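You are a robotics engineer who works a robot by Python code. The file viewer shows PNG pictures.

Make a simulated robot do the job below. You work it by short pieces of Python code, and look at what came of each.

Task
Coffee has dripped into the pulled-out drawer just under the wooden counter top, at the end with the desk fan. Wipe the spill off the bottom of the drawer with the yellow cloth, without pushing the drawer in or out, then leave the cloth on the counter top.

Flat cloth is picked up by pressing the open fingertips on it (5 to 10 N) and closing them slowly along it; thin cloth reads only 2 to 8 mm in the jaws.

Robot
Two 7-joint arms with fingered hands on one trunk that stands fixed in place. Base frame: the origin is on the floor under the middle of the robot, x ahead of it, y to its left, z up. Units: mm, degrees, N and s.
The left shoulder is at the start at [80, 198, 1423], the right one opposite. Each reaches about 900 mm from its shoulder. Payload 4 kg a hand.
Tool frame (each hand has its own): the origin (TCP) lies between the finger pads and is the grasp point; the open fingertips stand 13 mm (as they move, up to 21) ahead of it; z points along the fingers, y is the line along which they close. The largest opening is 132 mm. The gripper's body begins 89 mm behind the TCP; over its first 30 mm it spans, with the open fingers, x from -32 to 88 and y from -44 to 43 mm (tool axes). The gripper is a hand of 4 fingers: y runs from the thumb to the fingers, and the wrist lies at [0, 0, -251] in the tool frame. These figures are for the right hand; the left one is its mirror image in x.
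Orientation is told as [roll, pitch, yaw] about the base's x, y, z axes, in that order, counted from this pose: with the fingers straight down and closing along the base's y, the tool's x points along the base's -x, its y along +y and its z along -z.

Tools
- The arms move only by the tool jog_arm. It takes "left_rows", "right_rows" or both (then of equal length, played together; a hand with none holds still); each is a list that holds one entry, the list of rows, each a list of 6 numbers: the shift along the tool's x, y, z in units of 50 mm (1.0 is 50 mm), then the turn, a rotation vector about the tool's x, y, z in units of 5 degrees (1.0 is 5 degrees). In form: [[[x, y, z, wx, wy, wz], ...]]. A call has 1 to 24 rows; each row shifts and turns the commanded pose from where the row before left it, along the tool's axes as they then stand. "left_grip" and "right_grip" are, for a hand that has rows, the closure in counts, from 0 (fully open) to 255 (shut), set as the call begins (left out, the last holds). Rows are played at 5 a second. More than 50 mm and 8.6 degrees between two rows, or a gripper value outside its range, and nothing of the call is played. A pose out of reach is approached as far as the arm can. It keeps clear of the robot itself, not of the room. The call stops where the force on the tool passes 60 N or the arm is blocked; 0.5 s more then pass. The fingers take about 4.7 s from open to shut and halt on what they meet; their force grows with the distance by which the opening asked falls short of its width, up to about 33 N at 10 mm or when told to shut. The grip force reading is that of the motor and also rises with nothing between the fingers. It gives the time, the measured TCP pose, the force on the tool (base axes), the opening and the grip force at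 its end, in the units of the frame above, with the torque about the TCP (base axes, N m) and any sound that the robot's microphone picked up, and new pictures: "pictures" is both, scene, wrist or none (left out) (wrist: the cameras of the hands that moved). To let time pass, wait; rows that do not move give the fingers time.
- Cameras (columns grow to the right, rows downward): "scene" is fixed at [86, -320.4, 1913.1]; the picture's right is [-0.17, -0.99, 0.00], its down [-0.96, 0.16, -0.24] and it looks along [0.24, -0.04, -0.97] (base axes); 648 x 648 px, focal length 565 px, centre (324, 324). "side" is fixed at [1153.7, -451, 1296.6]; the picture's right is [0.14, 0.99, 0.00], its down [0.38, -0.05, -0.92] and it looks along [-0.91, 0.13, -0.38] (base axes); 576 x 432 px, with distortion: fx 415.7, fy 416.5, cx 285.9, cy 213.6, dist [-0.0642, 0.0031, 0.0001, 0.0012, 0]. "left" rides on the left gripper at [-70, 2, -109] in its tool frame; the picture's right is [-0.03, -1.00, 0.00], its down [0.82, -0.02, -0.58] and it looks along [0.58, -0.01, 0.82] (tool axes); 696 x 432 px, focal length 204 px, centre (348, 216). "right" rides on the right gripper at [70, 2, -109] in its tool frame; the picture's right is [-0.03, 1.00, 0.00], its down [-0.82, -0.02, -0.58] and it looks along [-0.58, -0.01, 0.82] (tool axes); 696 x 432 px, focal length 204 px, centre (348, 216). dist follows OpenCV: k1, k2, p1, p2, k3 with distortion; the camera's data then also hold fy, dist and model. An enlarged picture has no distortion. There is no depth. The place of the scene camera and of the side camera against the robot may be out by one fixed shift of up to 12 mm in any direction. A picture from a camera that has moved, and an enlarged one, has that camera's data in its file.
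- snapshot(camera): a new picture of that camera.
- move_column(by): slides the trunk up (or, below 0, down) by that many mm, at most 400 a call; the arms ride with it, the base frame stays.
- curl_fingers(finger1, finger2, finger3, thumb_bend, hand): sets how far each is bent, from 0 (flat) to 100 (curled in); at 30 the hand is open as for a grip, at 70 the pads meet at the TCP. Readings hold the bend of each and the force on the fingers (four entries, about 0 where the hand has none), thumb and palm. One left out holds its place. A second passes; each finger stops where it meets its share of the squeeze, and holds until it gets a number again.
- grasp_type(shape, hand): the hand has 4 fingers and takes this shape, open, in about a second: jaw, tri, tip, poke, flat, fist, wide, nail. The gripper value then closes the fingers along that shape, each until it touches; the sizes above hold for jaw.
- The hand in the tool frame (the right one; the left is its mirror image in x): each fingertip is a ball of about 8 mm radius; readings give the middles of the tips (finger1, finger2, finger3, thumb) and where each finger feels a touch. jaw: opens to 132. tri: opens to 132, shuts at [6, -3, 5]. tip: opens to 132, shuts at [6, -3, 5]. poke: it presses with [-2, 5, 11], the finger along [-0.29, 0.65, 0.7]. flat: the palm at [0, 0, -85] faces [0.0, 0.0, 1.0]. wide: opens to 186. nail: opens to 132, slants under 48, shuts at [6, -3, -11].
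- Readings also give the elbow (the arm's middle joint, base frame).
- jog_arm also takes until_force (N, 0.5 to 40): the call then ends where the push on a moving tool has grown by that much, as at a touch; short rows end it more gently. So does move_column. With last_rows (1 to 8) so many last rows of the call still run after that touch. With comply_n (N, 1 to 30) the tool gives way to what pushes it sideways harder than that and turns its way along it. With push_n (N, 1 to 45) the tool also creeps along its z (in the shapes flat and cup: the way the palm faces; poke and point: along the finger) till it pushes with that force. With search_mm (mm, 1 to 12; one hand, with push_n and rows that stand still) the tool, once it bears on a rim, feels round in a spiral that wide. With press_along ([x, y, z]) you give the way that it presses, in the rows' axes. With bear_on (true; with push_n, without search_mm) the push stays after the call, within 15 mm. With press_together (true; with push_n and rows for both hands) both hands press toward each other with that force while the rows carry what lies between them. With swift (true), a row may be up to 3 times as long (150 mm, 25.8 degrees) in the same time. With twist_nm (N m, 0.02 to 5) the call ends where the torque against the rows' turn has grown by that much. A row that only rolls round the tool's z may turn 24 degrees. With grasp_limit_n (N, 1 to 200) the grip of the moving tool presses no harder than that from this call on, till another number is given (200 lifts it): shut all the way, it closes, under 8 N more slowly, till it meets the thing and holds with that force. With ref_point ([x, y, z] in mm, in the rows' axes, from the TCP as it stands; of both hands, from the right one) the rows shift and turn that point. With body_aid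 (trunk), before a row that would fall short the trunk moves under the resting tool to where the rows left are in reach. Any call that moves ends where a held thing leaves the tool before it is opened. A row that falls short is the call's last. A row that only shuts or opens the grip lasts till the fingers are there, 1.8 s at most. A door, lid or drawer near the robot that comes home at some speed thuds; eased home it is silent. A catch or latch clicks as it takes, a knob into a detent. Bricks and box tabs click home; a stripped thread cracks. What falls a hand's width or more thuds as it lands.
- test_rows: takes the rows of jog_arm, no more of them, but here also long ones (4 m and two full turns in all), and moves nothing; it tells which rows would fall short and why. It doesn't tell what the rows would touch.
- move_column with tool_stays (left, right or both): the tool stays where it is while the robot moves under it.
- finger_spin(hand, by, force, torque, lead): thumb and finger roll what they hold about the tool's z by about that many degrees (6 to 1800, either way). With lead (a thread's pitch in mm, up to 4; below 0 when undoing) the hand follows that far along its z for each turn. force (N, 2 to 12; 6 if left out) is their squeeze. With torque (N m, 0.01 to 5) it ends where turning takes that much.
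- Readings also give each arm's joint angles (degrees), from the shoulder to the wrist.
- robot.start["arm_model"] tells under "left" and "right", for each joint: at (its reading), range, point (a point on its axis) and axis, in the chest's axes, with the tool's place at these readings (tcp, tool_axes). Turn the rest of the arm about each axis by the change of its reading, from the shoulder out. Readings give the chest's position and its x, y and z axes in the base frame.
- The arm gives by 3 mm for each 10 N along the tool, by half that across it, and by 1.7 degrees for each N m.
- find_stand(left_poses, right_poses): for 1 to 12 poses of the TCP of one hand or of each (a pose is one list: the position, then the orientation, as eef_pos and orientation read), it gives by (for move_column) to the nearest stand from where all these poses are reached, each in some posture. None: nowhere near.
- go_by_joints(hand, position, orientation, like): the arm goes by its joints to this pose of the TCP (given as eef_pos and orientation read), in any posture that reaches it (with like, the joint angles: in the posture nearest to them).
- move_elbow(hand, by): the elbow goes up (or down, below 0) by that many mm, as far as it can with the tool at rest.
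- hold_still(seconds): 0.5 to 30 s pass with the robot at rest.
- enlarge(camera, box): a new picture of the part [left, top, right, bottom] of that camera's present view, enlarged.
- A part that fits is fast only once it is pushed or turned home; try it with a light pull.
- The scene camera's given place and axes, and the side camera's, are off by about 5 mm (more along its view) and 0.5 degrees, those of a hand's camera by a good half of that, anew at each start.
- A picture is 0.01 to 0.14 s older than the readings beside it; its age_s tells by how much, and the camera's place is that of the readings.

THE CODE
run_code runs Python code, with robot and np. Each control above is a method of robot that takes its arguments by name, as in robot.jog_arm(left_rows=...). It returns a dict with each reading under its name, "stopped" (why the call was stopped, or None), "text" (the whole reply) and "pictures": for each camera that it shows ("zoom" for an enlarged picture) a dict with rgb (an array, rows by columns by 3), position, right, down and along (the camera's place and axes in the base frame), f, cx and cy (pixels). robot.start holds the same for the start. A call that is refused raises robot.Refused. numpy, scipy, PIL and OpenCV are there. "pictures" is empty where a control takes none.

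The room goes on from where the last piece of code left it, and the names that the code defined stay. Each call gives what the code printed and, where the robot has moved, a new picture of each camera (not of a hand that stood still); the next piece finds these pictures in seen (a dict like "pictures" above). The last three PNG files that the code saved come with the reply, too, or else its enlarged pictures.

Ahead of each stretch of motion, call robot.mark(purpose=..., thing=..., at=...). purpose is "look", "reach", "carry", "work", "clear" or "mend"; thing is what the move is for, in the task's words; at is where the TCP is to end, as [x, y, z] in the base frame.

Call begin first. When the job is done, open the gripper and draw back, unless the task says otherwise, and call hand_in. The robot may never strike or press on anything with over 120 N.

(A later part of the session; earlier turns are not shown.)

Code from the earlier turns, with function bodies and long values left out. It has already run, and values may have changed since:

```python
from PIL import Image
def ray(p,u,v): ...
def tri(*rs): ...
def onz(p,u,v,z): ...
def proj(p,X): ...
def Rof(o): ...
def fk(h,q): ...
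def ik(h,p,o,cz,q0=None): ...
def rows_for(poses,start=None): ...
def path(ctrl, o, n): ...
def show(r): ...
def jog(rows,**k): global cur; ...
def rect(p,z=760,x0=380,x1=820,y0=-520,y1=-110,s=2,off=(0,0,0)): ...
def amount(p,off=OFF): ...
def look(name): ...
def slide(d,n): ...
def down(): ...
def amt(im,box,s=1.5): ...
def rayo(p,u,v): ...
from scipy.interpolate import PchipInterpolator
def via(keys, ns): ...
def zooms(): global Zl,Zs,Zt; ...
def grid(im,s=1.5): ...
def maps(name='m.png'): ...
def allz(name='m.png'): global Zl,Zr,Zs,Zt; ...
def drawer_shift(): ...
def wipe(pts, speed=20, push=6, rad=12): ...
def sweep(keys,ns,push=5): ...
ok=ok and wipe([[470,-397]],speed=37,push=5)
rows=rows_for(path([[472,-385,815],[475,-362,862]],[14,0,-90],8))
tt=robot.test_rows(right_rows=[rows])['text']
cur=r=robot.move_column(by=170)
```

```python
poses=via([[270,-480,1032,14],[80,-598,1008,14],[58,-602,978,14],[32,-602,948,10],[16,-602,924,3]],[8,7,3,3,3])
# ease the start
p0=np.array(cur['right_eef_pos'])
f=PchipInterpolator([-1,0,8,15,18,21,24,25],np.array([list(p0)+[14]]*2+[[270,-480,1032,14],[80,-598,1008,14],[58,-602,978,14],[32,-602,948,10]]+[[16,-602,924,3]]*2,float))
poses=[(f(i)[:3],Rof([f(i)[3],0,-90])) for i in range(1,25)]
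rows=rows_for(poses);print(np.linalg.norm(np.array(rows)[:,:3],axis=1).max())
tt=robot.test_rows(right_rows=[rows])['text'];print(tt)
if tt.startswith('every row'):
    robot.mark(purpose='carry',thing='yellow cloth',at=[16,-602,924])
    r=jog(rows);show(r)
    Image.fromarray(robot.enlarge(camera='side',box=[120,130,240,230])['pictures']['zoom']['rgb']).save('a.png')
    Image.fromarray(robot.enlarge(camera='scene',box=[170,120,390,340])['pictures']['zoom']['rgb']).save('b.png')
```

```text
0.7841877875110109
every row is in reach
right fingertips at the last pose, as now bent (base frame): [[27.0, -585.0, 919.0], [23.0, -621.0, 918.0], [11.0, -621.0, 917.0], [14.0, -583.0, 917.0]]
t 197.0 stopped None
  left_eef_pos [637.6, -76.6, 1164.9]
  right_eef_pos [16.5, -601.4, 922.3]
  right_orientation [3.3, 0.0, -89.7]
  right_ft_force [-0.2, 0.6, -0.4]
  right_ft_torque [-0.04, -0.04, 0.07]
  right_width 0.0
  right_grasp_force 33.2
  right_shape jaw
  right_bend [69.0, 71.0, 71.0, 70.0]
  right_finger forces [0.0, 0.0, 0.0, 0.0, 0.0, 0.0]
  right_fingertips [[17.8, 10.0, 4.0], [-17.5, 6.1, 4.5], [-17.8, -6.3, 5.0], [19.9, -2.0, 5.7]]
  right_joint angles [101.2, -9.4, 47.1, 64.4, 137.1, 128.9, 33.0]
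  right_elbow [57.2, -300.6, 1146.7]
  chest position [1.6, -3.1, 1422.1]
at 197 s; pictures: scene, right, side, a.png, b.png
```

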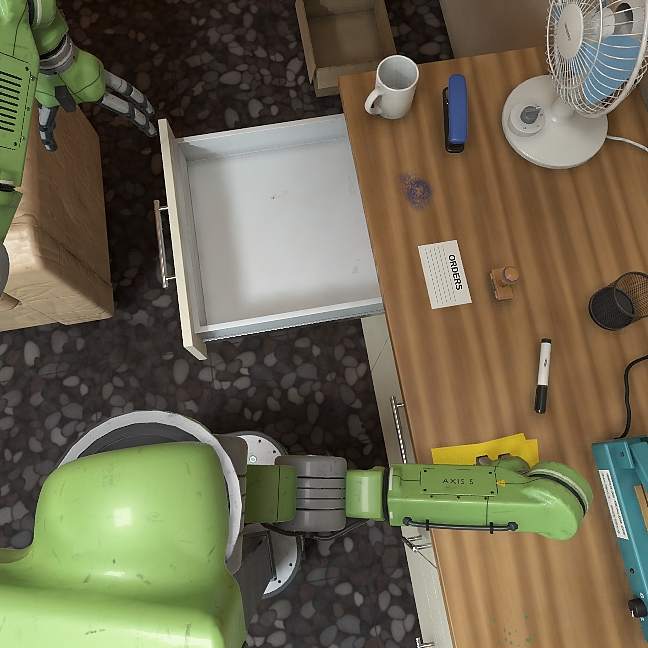

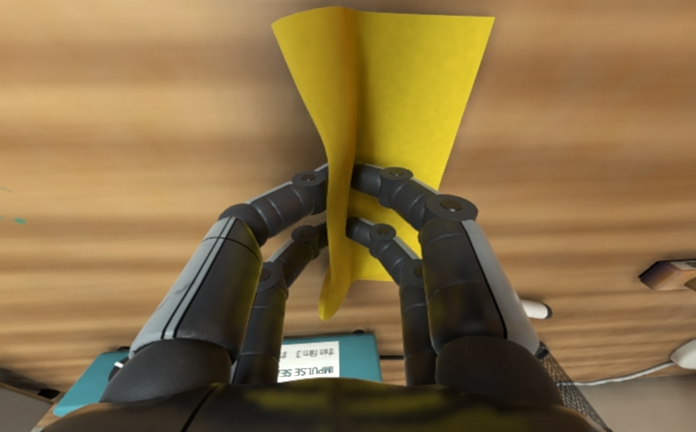

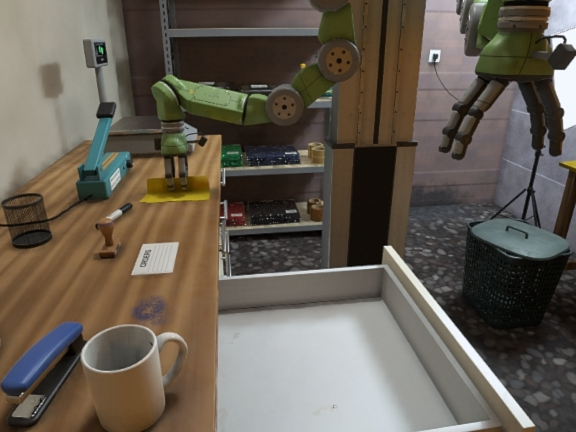

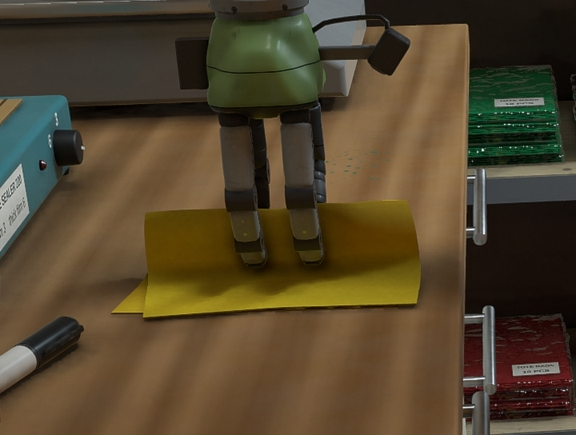

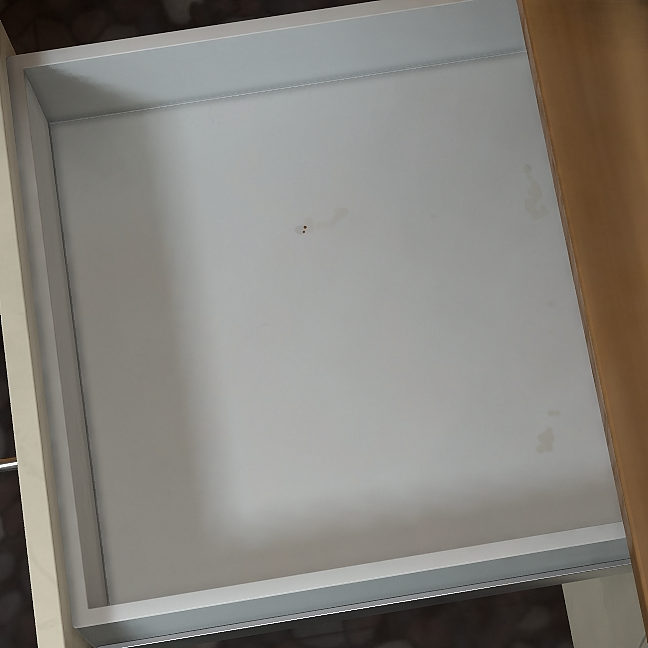

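```python
robot.mark(purpose='clear',thing='yellow cloth',at=[16,-590,1050])
rows=[[0]*6]*11+rows_for(path([[16,-601,990],[16,-590,1050]],[0,0,-90],13))
r=jog(rows,right_grip=0);show(r)
print(drawer_shift())
Image.fromarray(robot.enlarge(camera='side',box=[110,110,260,240])['pictures']['zoom']['rgb']).save('a.png')
Image.fromarray(robot.enlarge(camera='scene',box=[140,90,420,370])['pictures']['zoom']['rgb']).save('b.png')
```

```text
t 203.3 stopped None
  left_eef_pos [637.5, -76.6, 1164.8]
  right_eef_pos [16.8, -592.2, 1050.9]
  right_orientation [-0.2, 0.2, -90.3]
  right_ft_force [-0.2, 0.5, 0.0]
  right_ft_torque [-0.02, 0.01, 0.0]
  right_width 131.1
  right_grasp_force 0.0
  right_shape jaw
  right_bend [30.0, 30.0, 30.0, 31.0]
  right_finger forces [0.1, 0.0, 0.0, 0.0, 0.1, 0.0]
  right_fingertips [[18.0, 73.3, 4.8], [-17.1, 73.6, 4.6], [-18.2, -73.9, 5.1], [18.1, -74.5, 5.0]]
  right_joint angles [99.4, -20.9, 80.5, 53.9, 118.1, 149.9, 19.1]
  right_elbow [65.1, -301.0, 1214.3]
  chest position [2.7, -2.4, 1423.1]
('drawer shift px (0.8 mm each)', 0, 0, 1.0)
at 203 s; pictures: scene, right, side, a.png, b.png
```

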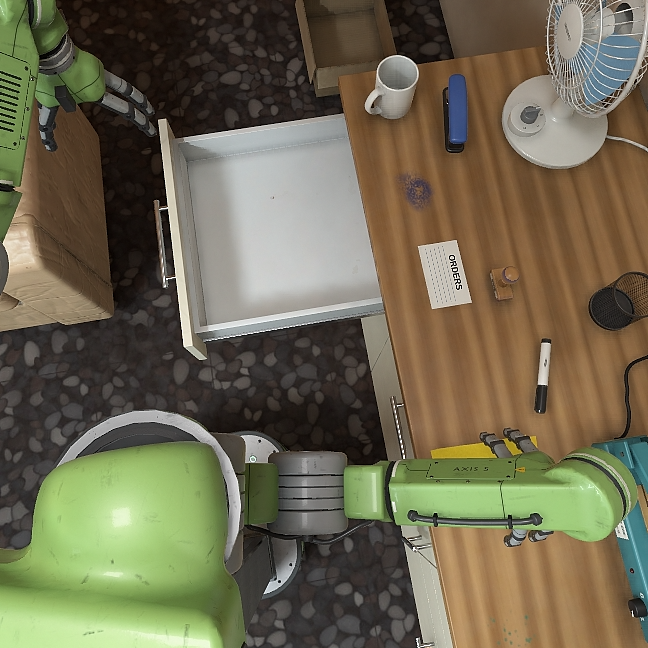

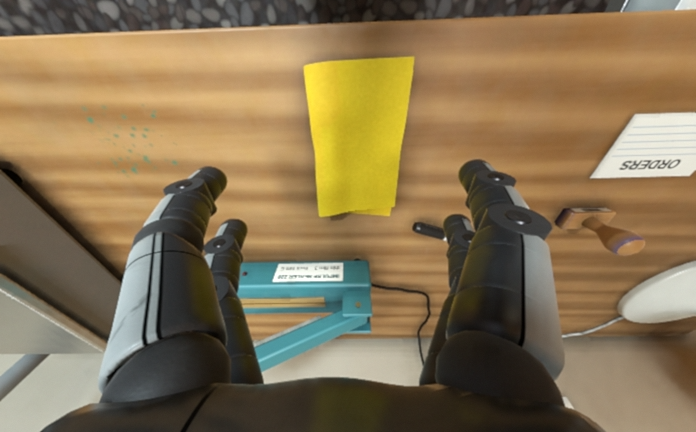

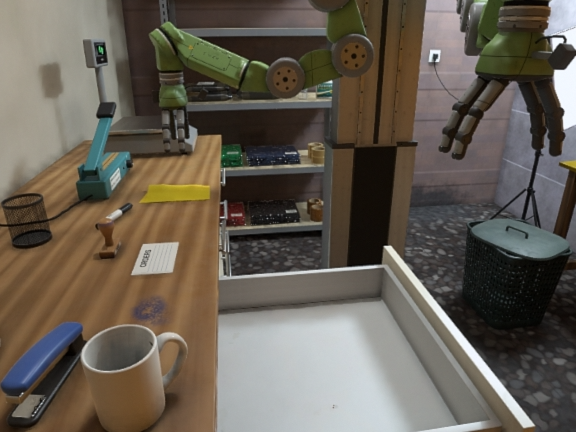

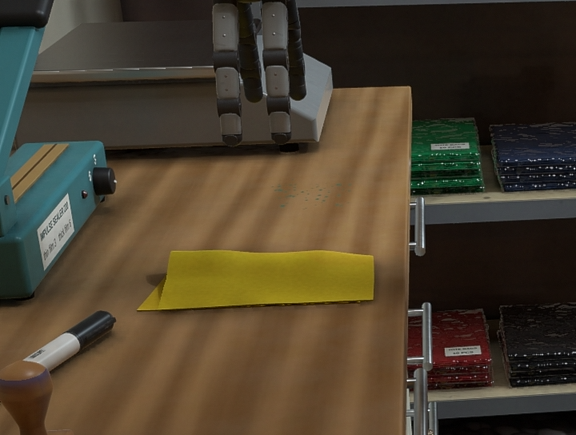

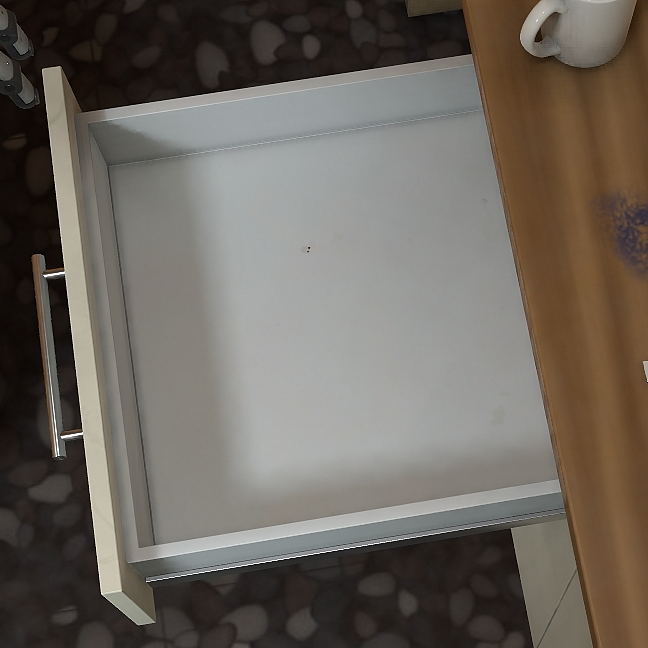

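Request:
hand_in()

```text
Handed in.
```

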